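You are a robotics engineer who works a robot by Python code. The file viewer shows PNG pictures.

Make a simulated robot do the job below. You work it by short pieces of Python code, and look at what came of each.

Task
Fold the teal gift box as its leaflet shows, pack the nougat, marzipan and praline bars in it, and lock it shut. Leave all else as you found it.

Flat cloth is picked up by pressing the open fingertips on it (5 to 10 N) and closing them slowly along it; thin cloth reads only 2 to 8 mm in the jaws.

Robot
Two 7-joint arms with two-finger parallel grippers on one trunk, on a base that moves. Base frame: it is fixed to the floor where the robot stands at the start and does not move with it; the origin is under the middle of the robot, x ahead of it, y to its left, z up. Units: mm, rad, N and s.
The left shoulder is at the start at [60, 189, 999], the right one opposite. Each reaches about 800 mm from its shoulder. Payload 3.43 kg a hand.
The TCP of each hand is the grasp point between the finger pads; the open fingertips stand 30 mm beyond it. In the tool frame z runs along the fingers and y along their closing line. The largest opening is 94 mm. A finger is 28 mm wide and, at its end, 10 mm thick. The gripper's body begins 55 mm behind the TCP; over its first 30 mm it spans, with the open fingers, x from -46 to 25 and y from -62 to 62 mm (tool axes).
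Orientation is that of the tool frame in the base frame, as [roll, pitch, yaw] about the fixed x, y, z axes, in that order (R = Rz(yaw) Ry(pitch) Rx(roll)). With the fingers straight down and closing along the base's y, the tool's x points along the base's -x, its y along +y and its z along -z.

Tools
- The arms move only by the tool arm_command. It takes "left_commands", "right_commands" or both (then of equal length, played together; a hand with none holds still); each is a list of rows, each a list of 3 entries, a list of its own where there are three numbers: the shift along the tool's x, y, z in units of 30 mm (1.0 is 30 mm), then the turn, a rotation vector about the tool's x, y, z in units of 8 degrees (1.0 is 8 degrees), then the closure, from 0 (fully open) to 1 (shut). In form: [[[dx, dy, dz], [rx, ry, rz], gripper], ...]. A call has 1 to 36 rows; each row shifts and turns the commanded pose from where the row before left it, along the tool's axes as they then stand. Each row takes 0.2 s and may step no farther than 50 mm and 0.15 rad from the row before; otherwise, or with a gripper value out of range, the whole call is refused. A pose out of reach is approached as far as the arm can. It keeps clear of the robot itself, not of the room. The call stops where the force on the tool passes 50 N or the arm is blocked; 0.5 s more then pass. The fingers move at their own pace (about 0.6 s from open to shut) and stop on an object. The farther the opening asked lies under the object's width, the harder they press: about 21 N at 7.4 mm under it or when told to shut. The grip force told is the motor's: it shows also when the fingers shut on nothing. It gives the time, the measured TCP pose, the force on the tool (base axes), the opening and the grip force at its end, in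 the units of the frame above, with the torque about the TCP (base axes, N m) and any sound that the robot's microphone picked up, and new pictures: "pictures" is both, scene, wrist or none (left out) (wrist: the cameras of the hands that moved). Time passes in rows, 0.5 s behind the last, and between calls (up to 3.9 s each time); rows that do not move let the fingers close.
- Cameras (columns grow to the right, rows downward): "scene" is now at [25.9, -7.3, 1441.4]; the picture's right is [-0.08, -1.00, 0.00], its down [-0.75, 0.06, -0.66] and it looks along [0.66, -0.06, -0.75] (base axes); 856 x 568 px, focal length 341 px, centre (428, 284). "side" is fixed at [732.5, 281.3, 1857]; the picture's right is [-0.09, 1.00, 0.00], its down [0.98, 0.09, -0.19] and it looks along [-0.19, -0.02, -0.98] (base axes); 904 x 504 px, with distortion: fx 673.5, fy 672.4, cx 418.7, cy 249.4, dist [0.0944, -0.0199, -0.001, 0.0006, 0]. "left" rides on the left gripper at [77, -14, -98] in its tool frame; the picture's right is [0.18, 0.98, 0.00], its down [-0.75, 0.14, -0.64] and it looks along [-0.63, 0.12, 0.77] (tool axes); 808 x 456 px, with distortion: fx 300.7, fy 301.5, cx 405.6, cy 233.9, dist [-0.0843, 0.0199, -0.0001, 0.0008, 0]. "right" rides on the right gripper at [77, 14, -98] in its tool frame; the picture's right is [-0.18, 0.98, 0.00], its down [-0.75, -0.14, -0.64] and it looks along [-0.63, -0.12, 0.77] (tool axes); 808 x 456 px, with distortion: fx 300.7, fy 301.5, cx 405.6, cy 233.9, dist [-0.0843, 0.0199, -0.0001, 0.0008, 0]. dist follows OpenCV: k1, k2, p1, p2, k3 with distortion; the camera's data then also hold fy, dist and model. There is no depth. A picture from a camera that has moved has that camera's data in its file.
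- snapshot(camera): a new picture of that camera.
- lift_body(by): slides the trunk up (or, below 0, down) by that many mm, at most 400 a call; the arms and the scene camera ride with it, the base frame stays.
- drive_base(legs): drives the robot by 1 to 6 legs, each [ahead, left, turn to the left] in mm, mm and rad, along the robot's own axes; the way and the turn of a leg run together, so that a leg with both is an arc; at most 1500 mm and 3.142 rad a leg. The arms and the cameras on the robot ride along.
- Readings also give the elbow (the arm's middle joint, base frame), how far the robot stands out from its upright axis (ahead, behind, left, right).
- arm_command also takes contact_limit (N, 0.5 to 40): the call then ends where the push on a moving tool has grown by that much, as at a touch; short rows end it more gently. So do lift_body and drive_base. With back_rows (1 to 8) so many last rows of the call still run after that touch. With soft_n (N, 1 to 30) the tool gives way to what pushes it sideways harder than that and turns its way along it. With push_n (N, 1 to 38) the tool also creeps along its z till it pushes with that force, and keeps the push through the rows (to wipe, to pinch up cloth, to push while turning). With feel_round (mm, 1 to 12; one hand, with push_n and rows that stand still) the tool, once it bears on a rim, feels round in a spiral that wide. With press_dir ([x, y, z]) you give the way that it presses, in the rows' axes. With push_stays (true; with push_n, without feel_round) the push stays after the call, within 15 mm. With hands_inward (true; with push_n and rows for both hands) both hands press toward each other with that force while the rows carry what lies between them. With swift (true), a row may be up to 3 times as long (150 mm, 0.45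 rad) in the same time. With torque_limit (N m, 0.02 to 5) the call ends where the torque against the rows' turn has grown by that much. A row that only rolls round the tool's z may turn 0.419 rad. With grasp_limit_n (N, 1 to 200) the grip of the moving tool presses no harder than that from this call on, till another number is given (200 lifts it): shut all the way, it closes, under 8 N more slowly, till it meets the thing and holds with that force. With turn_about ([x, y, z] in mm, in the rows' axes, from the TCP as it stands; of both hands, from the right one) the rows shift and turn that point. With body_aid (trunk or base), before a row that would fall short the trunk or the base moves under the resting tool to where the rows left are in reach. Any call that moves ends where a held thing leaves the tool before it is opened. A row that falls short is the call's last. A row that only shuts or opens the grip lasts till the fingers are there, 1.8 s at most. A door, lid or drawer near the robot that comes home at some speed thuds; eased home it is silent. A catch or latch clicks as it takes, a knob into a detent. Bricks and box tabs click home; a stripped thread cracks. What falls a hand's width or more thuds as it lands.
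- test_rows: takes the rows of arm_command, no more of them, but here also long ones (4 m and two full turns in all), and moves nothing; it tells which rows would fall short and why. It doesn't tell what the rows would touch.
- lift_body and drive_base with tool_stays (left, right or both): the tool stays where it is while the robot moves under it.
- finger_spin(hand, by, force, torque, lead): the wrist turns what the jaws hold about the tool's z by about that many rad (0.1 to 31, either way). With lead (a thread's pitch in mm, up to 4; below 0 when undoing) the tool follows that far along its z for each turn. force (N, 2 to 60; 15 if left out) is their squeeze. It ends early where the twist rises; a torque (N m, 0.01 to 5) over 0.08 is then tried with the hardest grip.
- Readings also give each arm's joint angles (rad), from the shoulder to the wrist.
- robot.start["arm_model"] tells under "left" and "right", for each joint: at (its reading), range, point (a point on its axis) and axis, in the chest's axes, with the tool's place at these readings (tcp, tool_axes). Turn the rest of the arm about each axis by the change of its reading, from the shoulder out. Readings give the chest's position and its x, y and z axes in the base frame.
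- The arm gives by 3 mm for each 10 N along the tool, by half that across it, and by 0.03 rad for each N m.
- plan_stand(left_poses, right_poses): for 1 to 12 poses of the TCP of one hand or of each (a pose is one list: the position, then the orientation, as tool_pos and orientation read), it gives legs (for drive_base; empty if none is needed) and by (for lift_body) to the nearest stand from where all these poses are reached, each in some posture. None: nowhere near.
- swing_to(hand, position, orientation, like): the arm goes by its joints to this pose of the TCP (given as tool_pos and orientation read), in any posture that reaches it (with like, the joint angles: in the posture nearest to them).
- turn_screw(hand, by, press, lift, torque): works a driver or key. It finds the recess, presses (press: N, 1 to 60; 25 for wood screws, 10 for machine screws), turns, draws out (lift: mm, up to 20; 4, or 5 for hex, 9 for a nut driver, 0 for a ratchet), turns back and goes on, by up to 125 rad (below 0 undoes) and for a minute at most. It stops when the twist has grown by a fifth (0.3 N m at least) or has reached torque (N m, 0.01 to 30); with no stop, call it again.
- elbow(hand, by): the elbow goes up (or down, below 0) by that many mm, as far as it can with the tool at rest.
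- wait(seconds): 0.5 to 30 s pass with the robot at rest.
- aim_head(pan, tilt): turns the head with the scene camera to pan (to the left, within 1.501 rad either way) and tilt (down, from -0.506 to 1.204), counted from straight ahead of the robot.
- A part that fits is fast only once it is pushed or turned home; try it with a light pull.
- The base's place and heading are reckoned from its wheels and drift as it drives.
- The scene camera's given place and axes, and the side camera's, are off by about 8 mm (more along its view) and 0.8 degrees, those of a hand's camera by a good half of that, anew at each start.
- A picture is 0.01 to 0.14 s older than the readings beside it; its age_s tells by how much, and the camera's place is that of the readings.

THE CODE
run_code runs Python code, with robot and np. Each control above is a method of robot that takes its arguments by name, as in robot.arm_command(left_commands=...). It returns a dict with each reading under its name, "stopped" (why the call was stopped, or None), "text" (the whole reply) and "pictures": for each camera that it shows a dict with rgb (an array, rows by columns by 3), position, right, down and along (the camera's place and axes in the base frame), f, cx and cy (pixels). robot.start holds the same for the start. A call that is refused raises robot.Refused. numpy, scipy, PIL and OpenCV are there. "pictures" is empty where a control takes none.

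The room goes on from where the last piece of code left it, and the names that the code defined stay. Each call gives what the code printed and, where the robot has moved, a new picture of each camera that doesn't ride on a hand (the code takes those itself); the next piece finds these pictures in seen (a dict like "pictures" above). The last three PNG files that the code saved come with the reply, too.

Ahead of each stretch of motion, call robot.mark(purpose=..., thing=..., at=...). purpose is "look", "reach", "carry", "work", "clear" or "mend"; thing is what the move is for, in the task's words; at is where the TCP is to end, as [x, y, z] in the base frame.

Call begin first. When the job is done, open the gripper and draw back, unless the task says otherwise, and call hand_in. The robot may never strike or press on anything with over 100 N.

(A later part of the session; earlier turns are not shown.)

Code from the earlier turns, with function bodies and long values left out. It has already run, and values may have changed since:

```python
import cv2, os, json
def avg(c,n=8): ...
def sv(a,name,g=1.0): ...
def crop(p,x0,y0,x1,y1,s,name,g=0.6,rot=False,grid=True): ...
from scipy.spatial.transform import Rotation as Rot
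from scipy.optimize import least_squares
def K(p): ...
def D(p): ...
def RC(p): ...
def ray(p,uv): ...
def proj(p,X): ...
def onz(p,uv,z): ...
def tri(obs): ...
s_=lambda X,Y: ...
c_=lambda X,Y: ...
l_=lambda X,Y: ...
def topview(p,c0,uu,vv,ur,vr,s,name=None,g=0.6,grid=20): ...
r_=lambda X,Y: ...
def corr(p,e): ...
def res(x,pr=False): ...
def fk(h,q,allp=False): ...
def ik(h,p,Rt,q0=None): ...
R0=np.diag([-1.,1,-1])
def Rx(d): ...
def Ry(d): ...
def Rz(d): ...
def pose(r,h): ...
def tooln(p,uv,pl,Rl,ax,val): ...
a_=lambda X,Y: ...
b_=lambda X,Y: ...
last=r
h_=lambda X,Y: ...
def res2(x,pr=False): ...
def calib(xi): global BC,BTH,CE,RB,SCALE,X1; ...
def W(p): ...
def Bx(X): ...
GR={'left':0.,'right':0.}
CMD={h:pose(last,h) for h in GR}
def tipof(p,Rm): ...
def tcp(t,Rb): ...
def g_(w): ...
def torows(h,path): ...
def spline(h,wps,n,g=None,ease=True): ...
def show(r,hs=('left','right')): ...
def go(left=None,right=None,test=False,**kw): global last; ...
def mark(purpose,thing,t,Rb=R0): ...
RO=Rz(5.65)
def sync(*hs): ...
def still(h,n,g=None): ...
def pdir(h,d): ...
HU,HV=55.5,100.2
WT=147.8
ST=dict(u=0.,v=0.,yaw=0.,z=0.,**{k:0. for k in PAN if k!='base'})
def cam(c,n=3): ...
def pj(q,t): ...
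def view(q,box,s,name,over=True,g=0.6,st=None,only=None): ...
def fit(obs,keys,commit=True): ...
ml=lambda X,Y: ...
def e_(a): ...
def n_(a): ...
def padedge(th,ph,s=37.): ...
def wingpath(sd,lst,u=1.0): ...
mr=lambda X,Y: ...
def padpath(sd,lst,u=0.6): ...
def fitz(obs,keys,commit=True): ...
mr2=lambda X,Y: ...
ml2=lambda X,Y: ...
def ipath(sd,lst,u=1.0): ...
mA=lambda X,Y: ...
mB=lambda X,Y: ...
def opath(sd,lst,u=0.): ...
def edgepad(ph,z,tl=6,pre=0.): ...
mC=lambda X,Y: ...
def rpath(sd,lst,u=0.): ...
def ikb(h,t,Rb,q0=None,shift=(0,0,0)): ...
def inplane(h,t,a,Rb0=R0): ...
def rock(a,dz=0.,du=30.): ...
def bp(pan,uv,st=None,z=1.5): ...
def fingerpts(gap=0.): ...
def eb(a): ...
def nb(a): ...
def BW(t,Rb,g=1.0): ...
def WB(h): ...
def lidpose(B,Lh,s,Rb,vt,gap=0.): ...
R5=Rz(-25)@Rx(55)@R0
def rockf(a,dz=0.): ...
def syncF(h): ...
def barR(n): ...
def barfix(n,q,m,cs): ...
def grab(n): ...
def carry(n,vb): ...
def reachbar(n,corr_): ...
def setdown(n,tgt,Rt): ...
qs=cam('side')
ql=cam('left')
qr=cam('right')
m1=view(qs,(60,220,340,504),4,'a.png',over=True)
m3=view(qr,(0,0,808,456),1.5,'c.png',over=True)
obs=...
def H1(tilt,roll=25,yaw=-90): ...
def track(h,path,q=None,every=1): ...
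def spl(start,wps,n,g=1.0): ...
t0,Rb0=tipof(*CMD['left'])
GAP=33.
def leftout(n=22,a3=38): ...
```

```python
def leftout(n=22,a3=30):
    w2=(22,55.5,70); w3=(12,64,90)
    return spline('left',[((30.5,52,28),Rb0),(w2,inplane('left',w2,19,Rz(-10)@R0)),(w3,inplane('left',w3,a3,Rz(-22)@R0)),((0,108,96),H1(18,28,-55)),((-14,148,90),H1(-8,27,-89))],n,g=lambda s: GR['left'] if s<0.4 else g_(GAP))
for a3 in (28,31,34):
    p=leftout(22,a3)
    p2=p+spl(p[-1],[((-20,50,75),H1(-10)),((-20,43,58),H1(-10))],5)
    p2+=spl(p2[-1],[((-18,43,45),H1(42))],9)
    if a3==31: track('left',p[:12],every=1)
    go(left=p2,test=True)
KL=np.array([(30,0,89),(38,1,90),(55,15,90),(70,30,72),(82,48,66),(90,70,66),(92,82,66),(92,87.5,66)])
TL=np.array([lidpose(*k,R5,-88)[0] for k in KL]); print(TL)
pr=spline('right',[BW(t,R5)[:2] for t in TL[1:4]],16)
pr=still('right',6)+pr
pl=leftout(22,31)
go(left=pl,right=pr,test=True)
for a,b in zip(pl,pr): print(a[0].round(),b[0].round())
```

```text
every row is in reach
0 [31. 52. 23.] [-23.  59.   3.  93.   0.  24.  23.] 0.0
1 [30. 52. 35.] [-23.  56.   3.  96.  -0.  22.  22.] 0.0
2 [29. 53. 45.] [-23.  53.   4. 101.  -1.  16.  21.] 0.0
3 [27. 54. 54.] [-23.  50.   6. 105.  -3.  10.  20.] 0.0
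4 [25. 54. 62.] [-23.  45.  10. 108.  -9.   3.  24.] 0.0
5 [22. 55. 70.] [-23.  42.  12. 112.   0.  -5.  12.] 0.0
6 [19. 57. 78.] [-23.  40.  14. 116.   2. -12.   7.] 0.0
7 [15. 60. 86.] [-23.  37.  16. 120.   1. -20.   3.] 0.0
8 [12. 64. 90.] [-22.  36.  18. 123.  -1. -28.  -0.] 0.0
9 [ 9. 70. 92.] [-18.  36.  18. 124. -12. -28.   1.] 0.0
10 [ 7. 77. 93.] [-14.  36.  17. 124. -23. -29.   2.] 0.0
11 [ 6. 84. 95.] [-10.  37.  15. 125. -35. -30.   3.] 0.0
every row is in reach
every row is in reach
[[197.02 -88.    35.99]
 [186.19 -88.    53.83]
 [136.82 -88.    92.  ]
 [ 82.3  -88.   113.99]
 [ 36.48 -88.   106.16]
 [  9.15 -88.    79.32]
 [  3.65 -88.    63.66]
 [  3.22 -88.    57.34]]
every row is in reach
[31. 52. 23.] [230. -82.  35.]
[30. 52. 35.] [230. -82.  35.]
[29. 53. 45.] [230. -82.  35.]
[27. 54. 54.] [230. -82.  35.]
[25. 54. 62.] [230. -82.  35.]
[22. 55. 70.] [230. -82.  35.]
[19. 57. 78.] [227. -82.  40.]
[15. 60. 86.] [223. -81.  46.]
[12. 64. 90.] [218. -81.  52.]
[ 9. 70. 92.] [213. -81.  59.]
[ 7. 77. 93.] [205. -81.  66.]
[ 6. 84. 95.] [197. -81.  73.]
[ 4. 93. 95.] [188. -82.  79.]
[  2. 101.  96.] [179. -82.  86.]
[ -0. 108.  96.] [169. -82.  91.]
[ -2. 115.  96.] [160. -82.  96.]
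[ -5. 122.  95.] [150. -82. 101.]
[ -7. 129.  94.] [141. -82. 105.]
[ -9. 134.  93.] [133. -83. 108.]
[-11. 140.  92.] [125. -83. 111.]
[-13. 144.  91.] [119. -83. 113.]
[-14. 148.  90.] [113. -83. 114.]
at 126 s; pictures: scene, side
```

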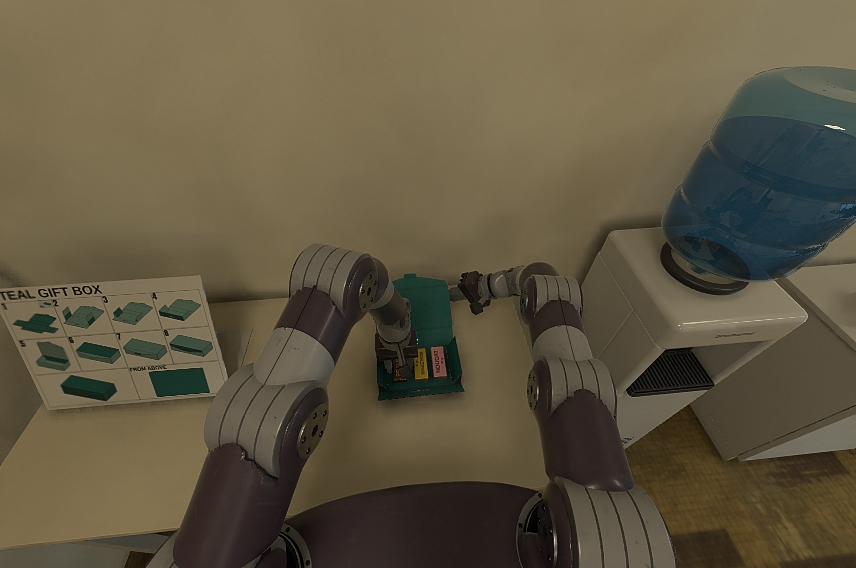

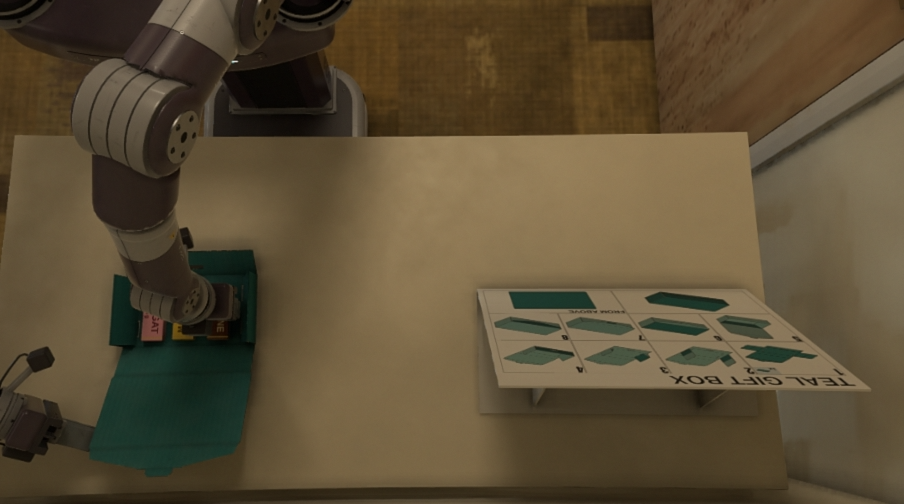

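```python
mark('work','lid of the teal gift box',pr[-1][0],pr[-1][1])
r=go(left=pl,right=pr)
print(np.degrees(r['left_joint angles']).round())
qs=cam('side'); qc=cam('scene'); ql=cam('left'); qr=cam('right')
ST.update(back=70,lid=30)
m1=view(qs,(40,200,320,440),4,'a.png',over=True)
m2=view(ql,(0,0,808,456),1.5,'b.png',over=True)
m3=view(qr,(0,0,808,456),1.5,'c.png',over=True)
```

```text
t 132.0 stopped: None
left tip [-15.09 148.66  89.77] cmd [-14. 148.  90.] rpy [ -9.37 -26.76 -84.87] F [-0.56  0.46  0.1 ] T [-0.03  0.02 -0.02] w 33.2 0.1
right tip [114.24 -82.68 113.53] cmd [113.33 -82.95 113.99] rpy [ 55.1    0.   -23.56] F [ 0.7  -0.07  0.5 ] T [-0.01 -0.01  0.01] w 0.1 16.6
  | left joints allow a turn about the tool's z of: [4.014, -2.094]
  | right joints allow a turn about the tool's z of: [0.873, -5.061]
[   5.   36.   29.   92. -138.  -42.   51.]
at 132 s; pictures: scene, side, a.png, b.png, c.png
```

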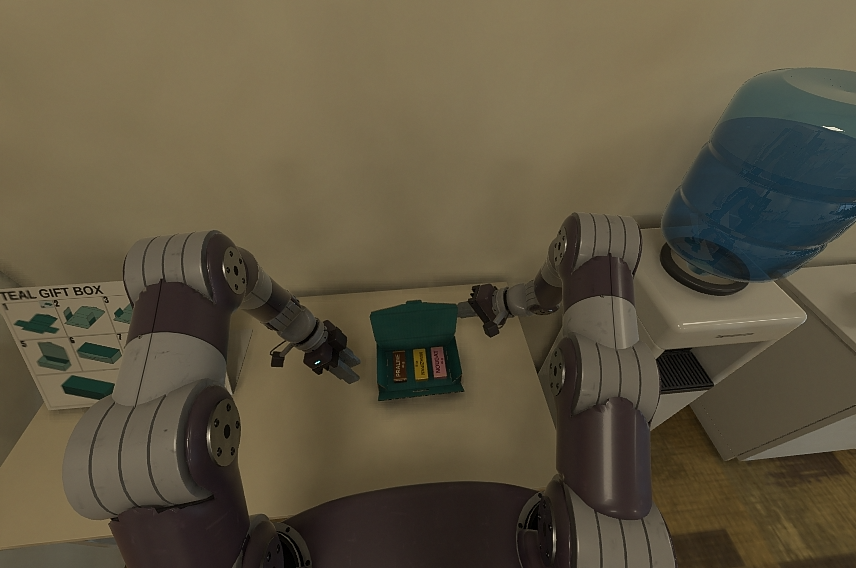

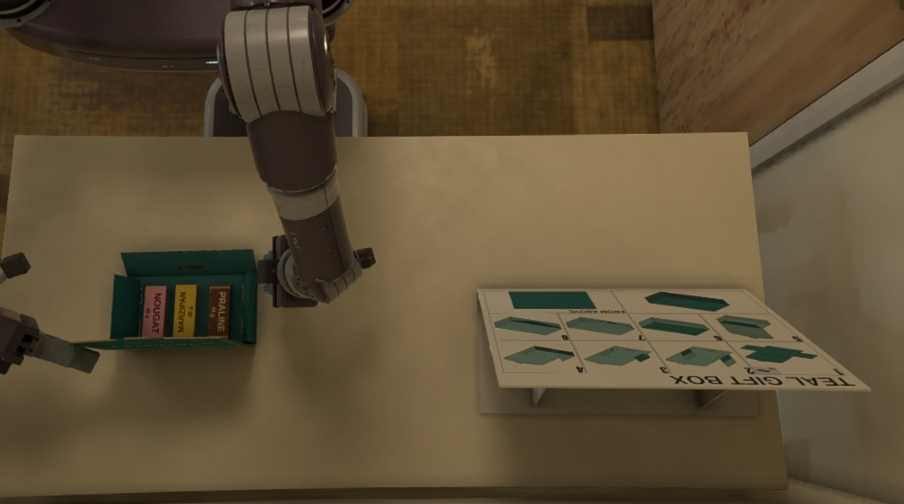

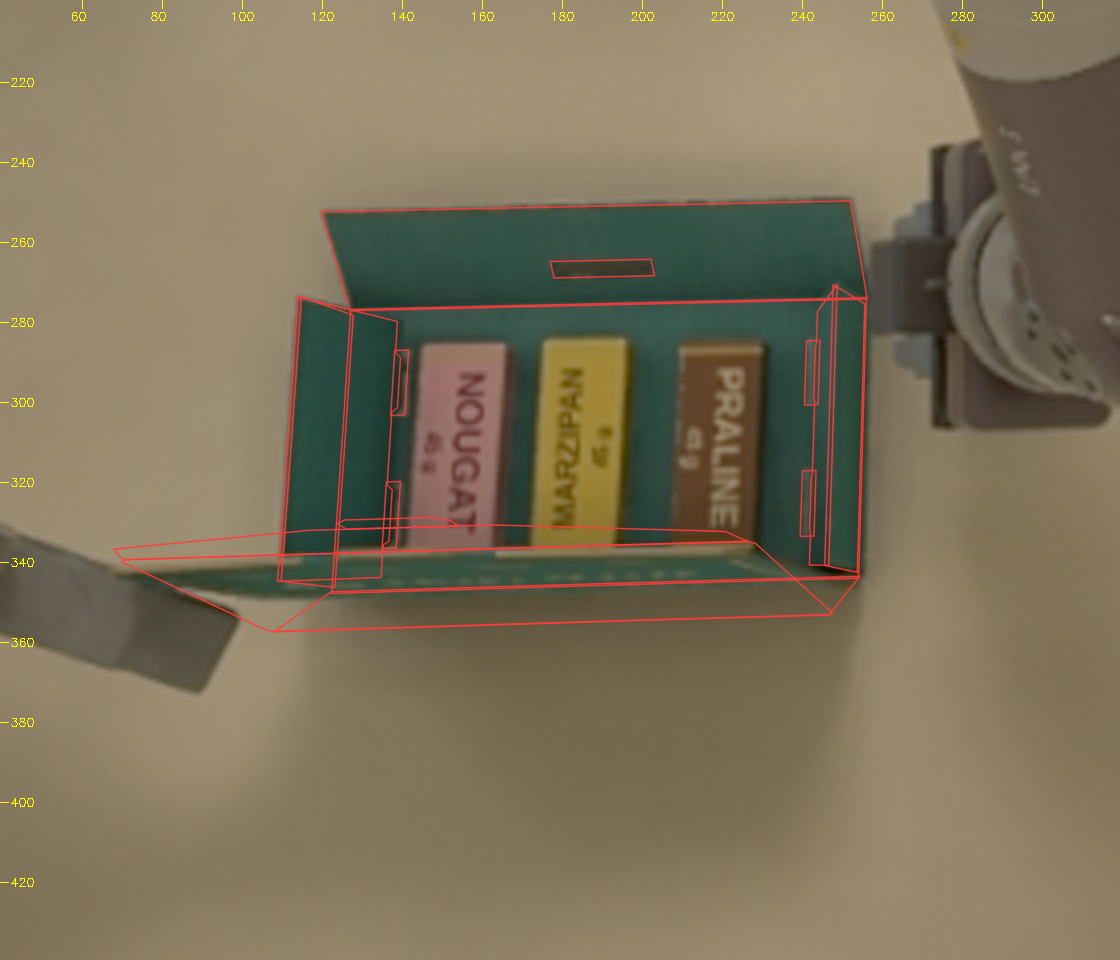

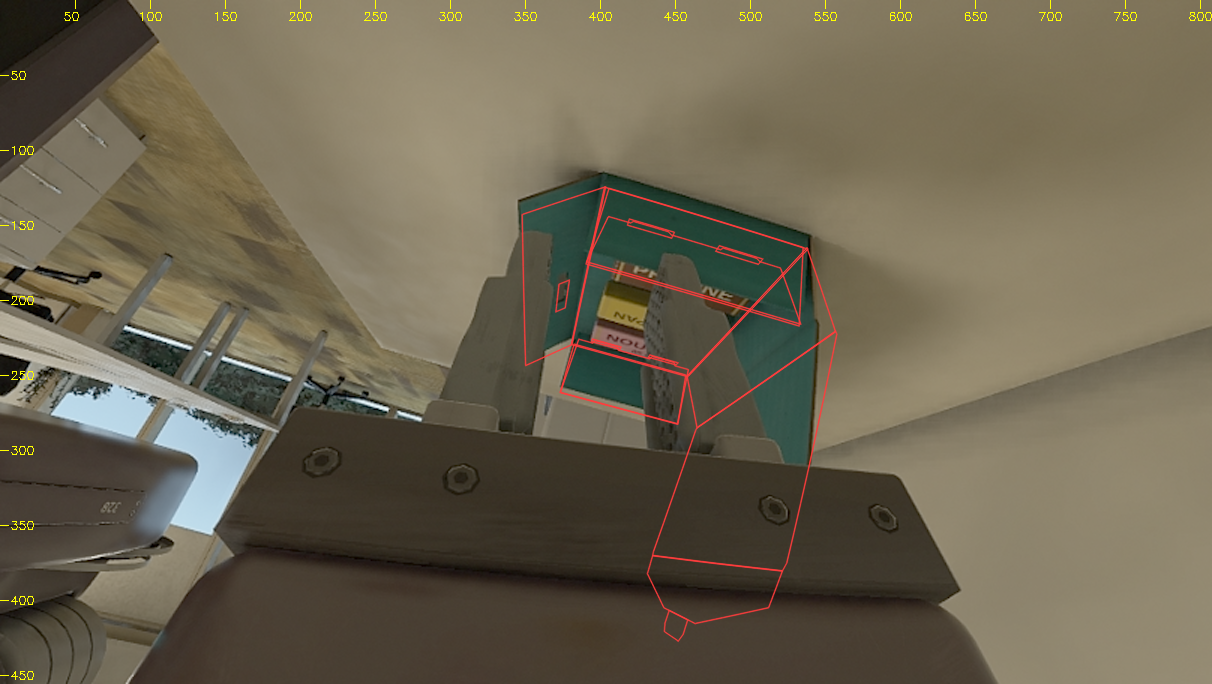

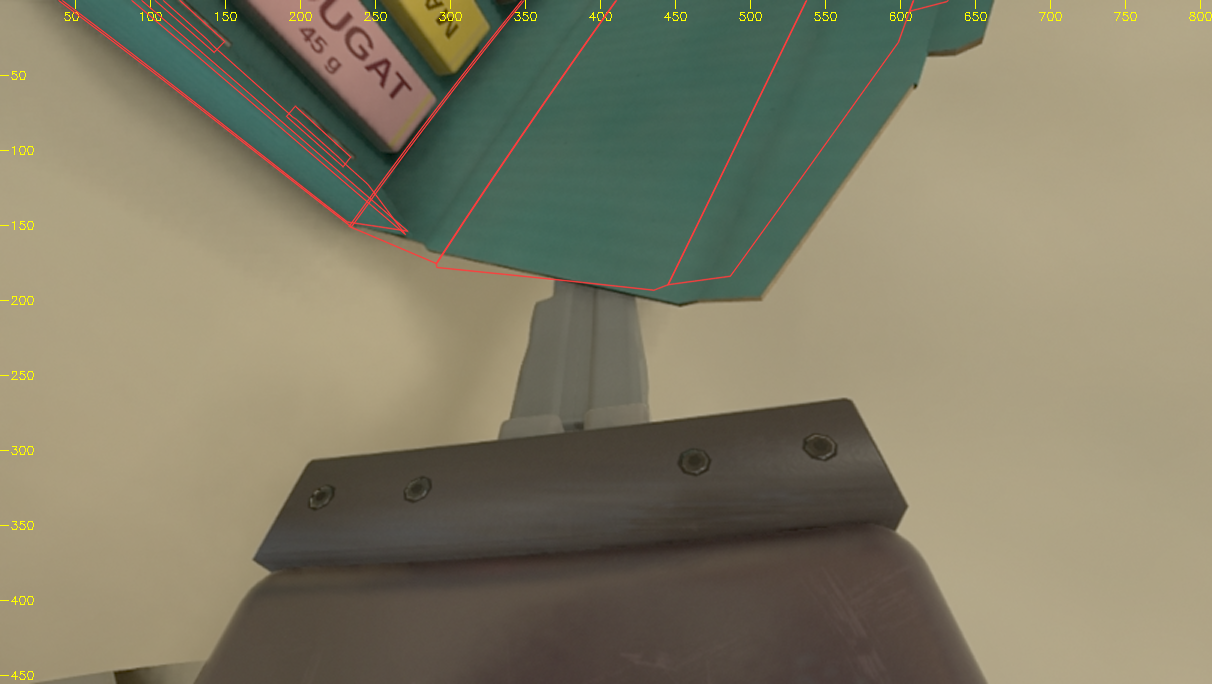

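```python
fitz([(qr,'flap',(232,-97),1.5,m3(762,297)),(qr,'flap',(248.6,-29),1.5,m3(914,87)),(qr,'tongue',(260.1,-13.5),1.5,m3(981,39)),(qr,'lid',(214.8,-102.3),1.5,m3(680,303)),(qr,'lid',(107,-102.3),1.5,m3(428,249))],['back','lid'])
t,Rb=WB('right'); B,L=ST['back'],ST['lid']; q=lidpose(B,L,70,R5,-88)[1]
c=t[[0,2]]+q-np.array([HU,.75])-48.7*eb(B); print('s',c@eb(B+L),'n',c@nb(B+L))
for A in range(95,181,5): print(A,lidpose(90,A-90,60,R5,-88)[1].round(1),end='; ')
```

```text
{'back': 82.56, 'lid': 8.88} res [-3.4  3.5  0.8 -1.8  1.3 -0.1 -1.7  2.9 -3.9  2.5]
s 68.04269784575285 n 1.1891555121208186
95 [-21.9   3.6]; 100 [-21.9   3.6]; 105 [-21.9   3.6]; 110 [-21.9   3.6]; 115 [-21.9   3.6]; 120 [-21.9   3.6]; 125 [-16.1  -6.1]; 130 [-16.1  -6.1]; 135 [-16.1  -6.1]; 140 [-16.1  -6.1]; 145 [-15.4  -6.6]; 150 [-15.4  -6.6]; 155 [-15.4  -6.6]; 160 [-15.4  -6.6]; 165 [-15.4  -6.6]; 170 [-15.4  -6.6]; 175 [-15.4  -6.6]; 180 [-12.2  -6.6];
at 132 s; pictures: none, as the robot has not moved
```

```python
KL=np.array([(88,14,67),(90,22,65),(90,30,63),(90,40,51.5),(90,55,51),(91,68,52),(92,79,53)])
TL=np.array([lidpose(*k,R5,-87)[0] for k in KL]); print(TL.round(1))
pr=spline('right',[BW(t,R5)[:2] for t in TL],14)
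mark('work','lid of the teal gift box',pr[-1][0],pr[-1][1])
r=go(right=pr)
qs=cam('side'); qc=cam('scene'); ql=cam('left'); qr=cam('right')
ST.update(back=90,lid=81)
m1=view(qs,(60,200,320,400),4.5,'a.png',over=True)
m2=view(ql,(250,80,600,330),3.5,'b.png',over=True)
m3=view(qr,(0,0,808,456),1.5,'c.png',over=True)
```

```text
[[ 66.4 -87.  110.7]
 [ 54.3 -87.  105.6]
 [ 47.1 -87.  100. ]
 [ 39.  -87.   95.5]
 [ 29.6 -87.   85.9]
 [ 21.8 -87.   75.4]
 [ 17.  -87.   65. ]]
t 135.1 stopped: None
left tip [-14.99 148.65  89.77] cmd [-14. 148.  90.] rpy [ -9.37 -26.76 -84.87] F [0.05 0.5  0.3 ] T [ 0.03  0.01 -0.01] w 33.2 0.1
right tip [ 47.22 -85.07  65.58] cmd [ 48.01 -83.09  65.05] rpy [ 55.21   0.06 -23.67] F [ 1.07 -0.41  0.9 ] T [ 0.02 -0.02  0.04] w 0.1 16.1
  | right joints allow a turn about the tool's z of: [1.222, -4.712]
at 135 s; pictures: scene, side, a.png, b.png, c.png
```

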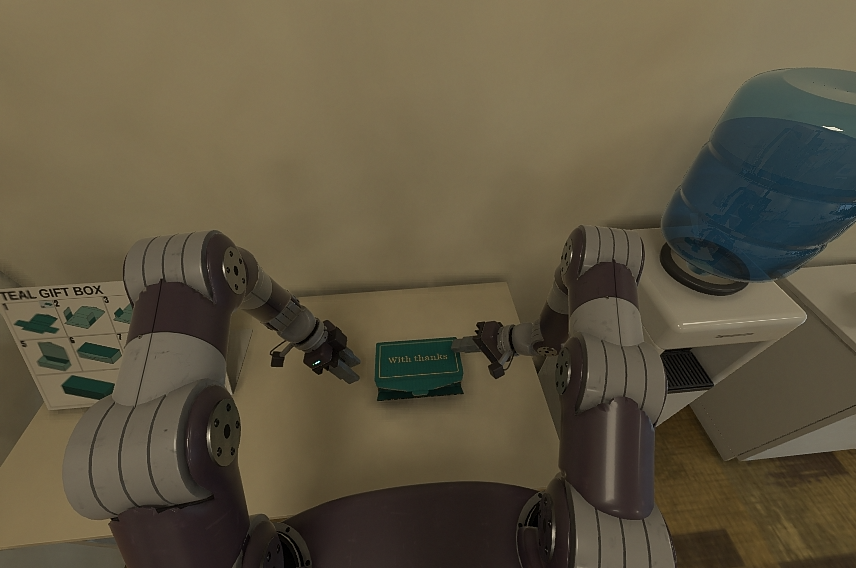

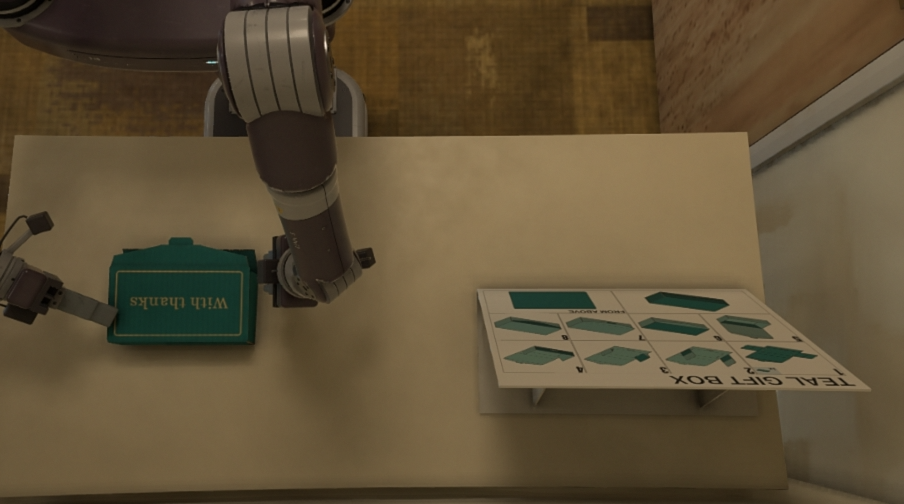

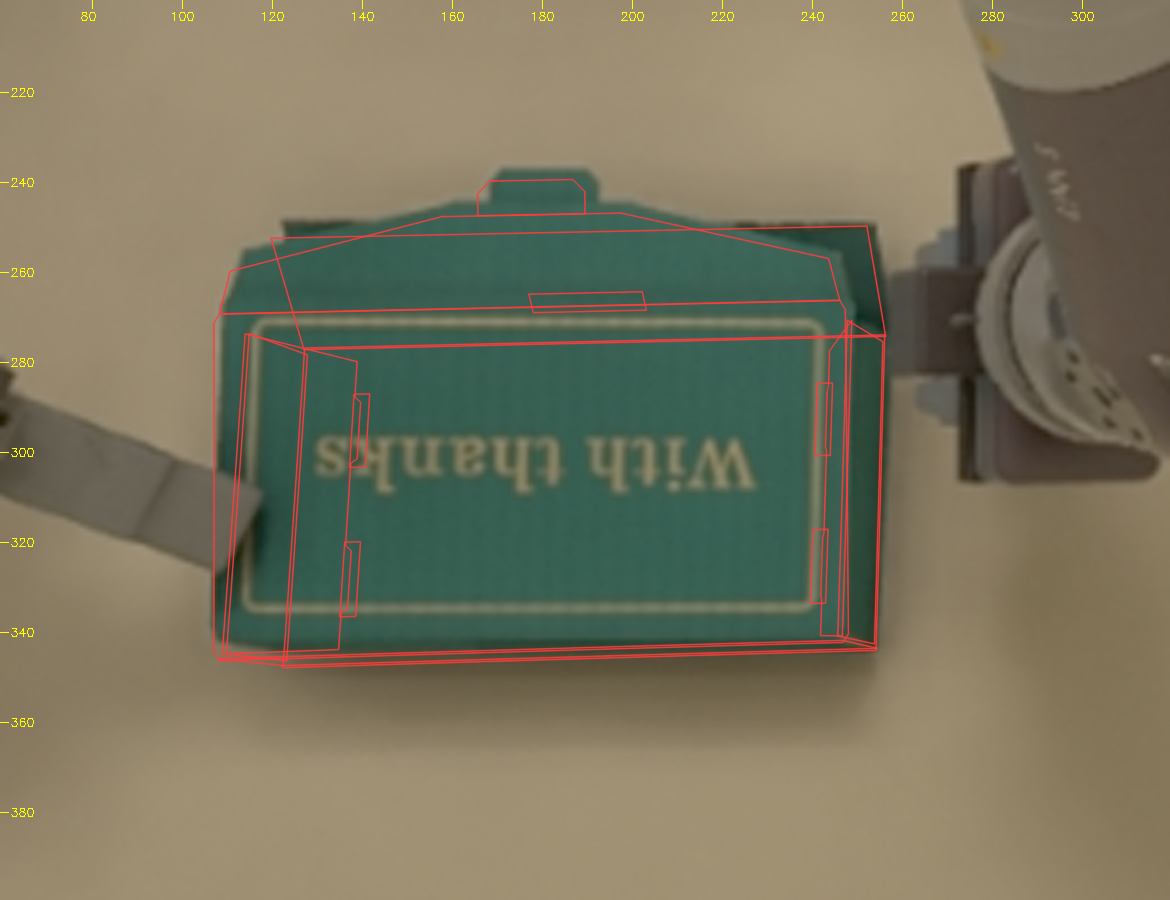

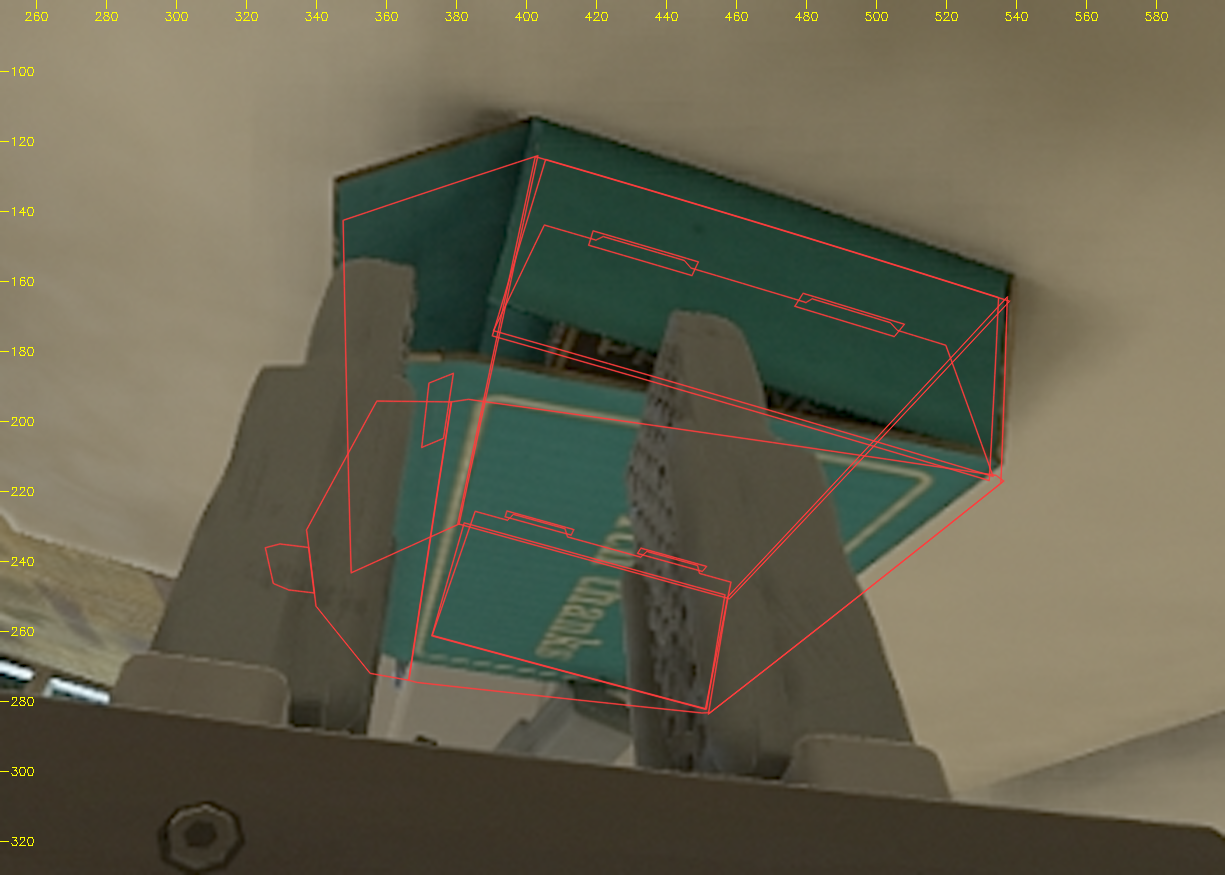

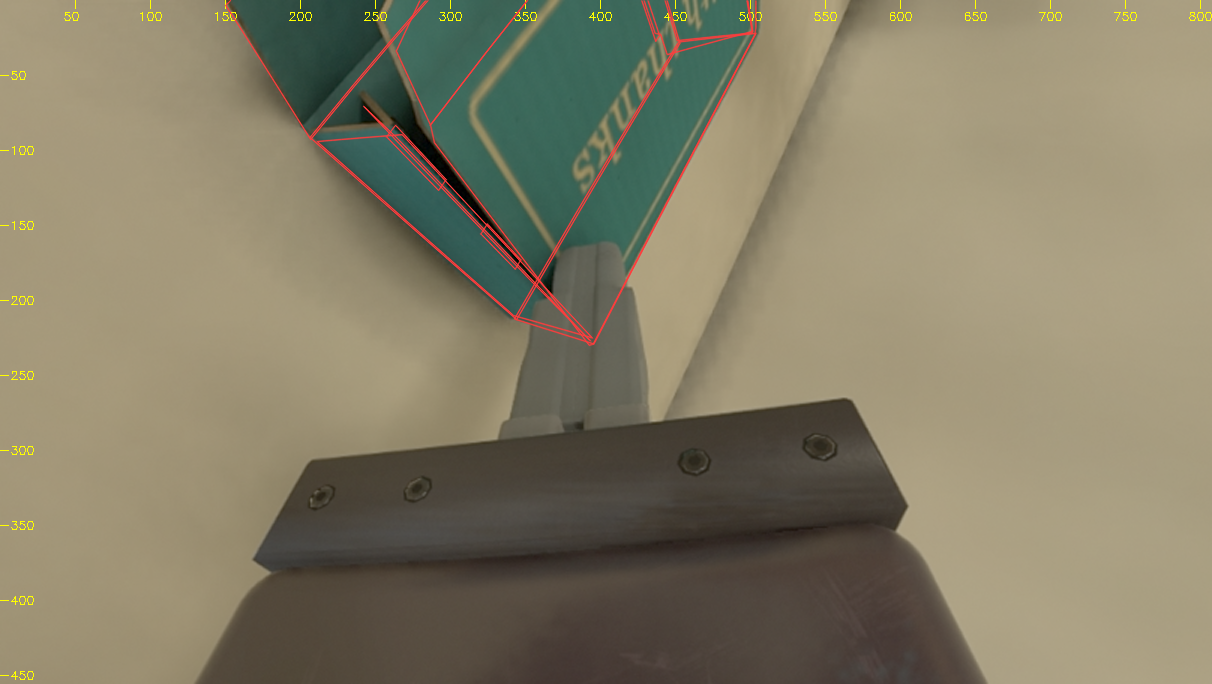

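```python
obs=[(qs,'front',(-101.5,-100.5),0.75,m1(281,220)),(qs,'front',(-101.5,100.5),0.75,m1(876,223)),
(qs,'tongue',(260.1,-13.5),0,m1(501,168)),(qs,'tongue',(260.1,13.5),0,m1(590,168)),(qs,'flap',(232,-97),0,m1(243,250)),(qs,'flap',(232,97),0,m1(842,253)),
(qs,'lid',(104.2,-100.5),0,m1(215,642)),(qs,'base',(56.2,100.5),0,m1(875,651)),(qs,'base',(56.2,-100.5),0,m1(285,654))]
fitz(obs,['u','v','yaw','back'])
def pnp(q,obs,h,sp=4.,sr=1.2):
    X=np.array([bp(pan,uv,ST,z) for pan,uv,z,px in obs]); PX=np.array([o[3] for o in obs]); t,Rb=tipof(*pose(last,h))
    def qq(x):
        Rd=RO@Rot.from_rotvec(np.radians(x[3:])).as_matrix()@RO.T; q2=dict(q); c=W(t)
        q2['position']=c+RO@x[:3]+Rd@(q['position']-c)
        for k in ('right','down','along'): q2[k]=Rd@q[k]
        return q2
    s=least_squares(lambda x:np.r_[(pj(qq(x),X)-PX).ravel()/0.8,x[:3]/sp,x[3:]/sr],np.zeros(6))
    print('tip err',s.x[:3].round(1),'rot',s.x[3:].round(2),'res',(s.fun[:-6]*.8).round(1)); return qq(s.x),s.x
ql2,xl=pnp(ql,[('base',(-55.5,101),0.75,m2(533,116)),('base',(56.2,101),0.75,m2(1014,276)),('front',(-101.5,100.5),0.75,m2(335,180)),('oL',(-55.5,WT),0,m2(489,300)),('back',(104.2,100.5),0,m2(1003,463)),('lid',(214.8,102.3),0.75,m2(470,357))],'left')
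view(qs,(60,200,320,400),4.5,'a.png',over=True)
view(ql2,(250,80,600,330),3.5,'b.png',over=True)
# finger tips in the left picture
t,Rb=tipof(*pose(last,'left'))
print([ ((pj(ql,t+Rb@np.array([14,y,0.]))[0]-[250,80]+.5)*3.5).round() for y in (-23.1,-17.4,17.4,23.1)])
```

```text
{'u': 26.67, 'v': 4.55, 'yaw': -0.45, 'back': 91.69} res [ 0.3  0.3  0.1  0.1  0.7 -0.1 -0.7  0.   0.   0.2 -0.8 -0.   0.5 -0.5  0.2  0.1 -0.4 -0.1]
tip err [-1.8 -5.   1.2] rot [-0.43 -1.31  1.65] res [ 1.   0.2 -0.2 -0.1  0.7  0.3 -1.1 -0.3  0.3 -0.3 -0.6  0.2]
[array([382., 292.]), array([425., 298.]), array([680., 340.]), array([720., 346.])]
at 135 s; pictures: a.png, b.png
```

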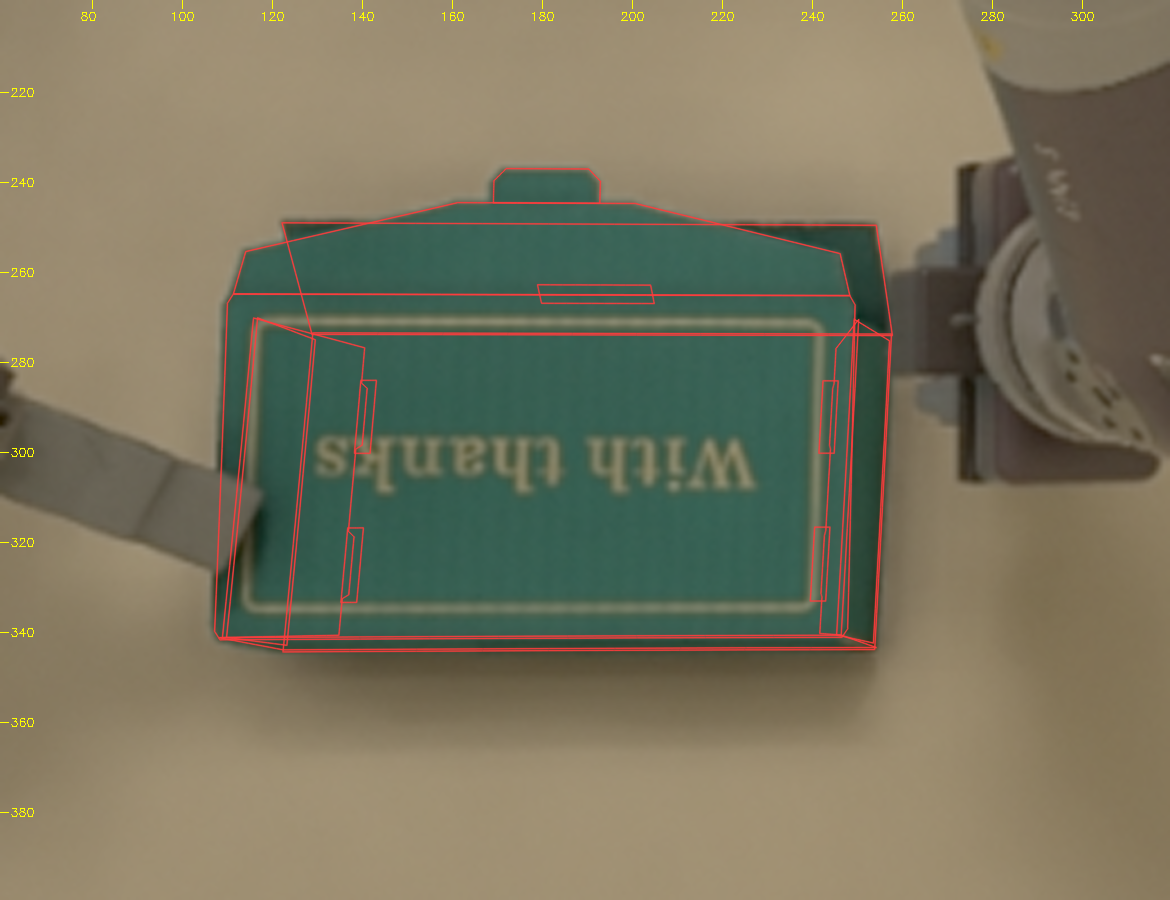

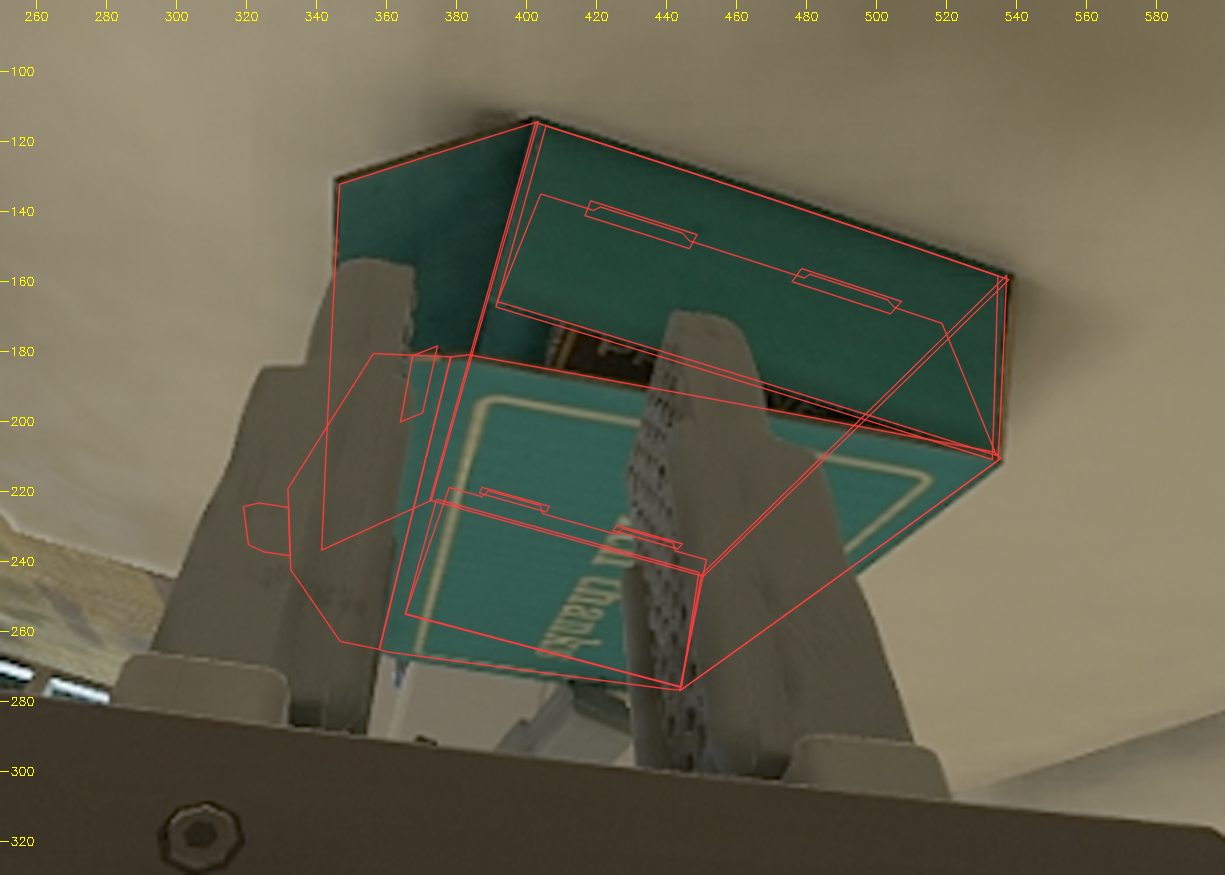

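```python
# pad corners of the left fingers, in the calibrated camera's tool frame
def undist(q,px):
    K=np.array([[q['f'],0,q['cx']],[0,q.get('fy',q['f']),q['cy']],[0,0,1.]]); x=cv2.undistortPoints(np.array([[px]],float),K,np.array(q['dist'],float))[0,0]
    d=RC(q)@np.r_[x,1.]; return d/np.linalg.norm(d)
FL={}
for k,y,px in (('A',17.4,m2(676,312)),('B',-17.4,m2(413,266))):
    P=W(t+Rb@np.array([14,y,0.])); P2=ql['position']+np.linalg.norm(P-ql['position'])*undist(ql,px); FL[k]=Rb.T@(Bx(P2)-t)
print(FL)
PA=np.array([14,GAP/2+0.8,0.])
def holdpose(tilt,uA,vA,dz=0.):
    Rh=H1(tilt); Q=fingerpts(GAP); Q=Q[Q[:,1]>0]@Rh.T; a=Rh@PA
    return np.array([uA-a[0],vA-a[1],50.2+dz-Q[:,2].min()]),Rh
ST['back']=90.5
tl,Rl=holdpose(-10,-31,55,6.); print(tl)
pl=spline('left',[BW(tl+[0,40,20],Rl)[:2],BW(tl+[0,6,8],Rl)[:2],BW(tl,Rl)[:2]],11)
tr,Rr=tipof(*CMD['right']); d=lidpose(90,88,53,R5,-87)[0]-lidpose(90,81,53,R5,-87)[0]; print(d); d[0]=-1.2
pr=spline('right',[(tr+d,Rr)],4); pr+=[pr[-1]]*7
mark('reach','lid of the teal gift box',pl[-1][0],pl[-1][1])
r=go(left=pl,right=pr)
qs=cam('side'); qc=cam('scene'); ql=cam('left'); qr=cam('right')
ST.update(lid=88)
m1=view(qs,(60,200,320,400),4.5,'a.png',over=True)
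m2=view(ql,(150,0,700,330),2.4,'b.png',over=True)
m3=view(qr,(0,0,808,456),1.5,'c.png',over=True)
```

```text
{'A': array([17.01, 16.34,  1.77]), 'B': array([ 17.47, -19.43,   1.66])}
[-47.01  42.31  66.02]
[-0.71  0.   -6.43]
t 137.9 stopped: None
left tip [-19.91  46.77  65.57] cmd [-20.01  47.22  66.02] rpy [-10.75 -24.47 -86.01] F [0.25 0.48 1.  ] T [ 0.02 -0.02  0.02] w 33.2 0.0
right tip [ 46.46 -83.99  58.06] cmd [ 46.81 -83.09  58.61] rpy [ 55.15   0.   -23.5 ] F [0.51 0.05 0.8 ] T [ 0.01 -0.02  0.02] w 0.1 16.3
  | left joints allow a turn about the tool's z of: [4.363, -1.92]
  | right joints allow a turn about the tool's z of: [1.222, -4.712]
at 138 s; pictures: scene, side, a.png, b.png, c.png
```

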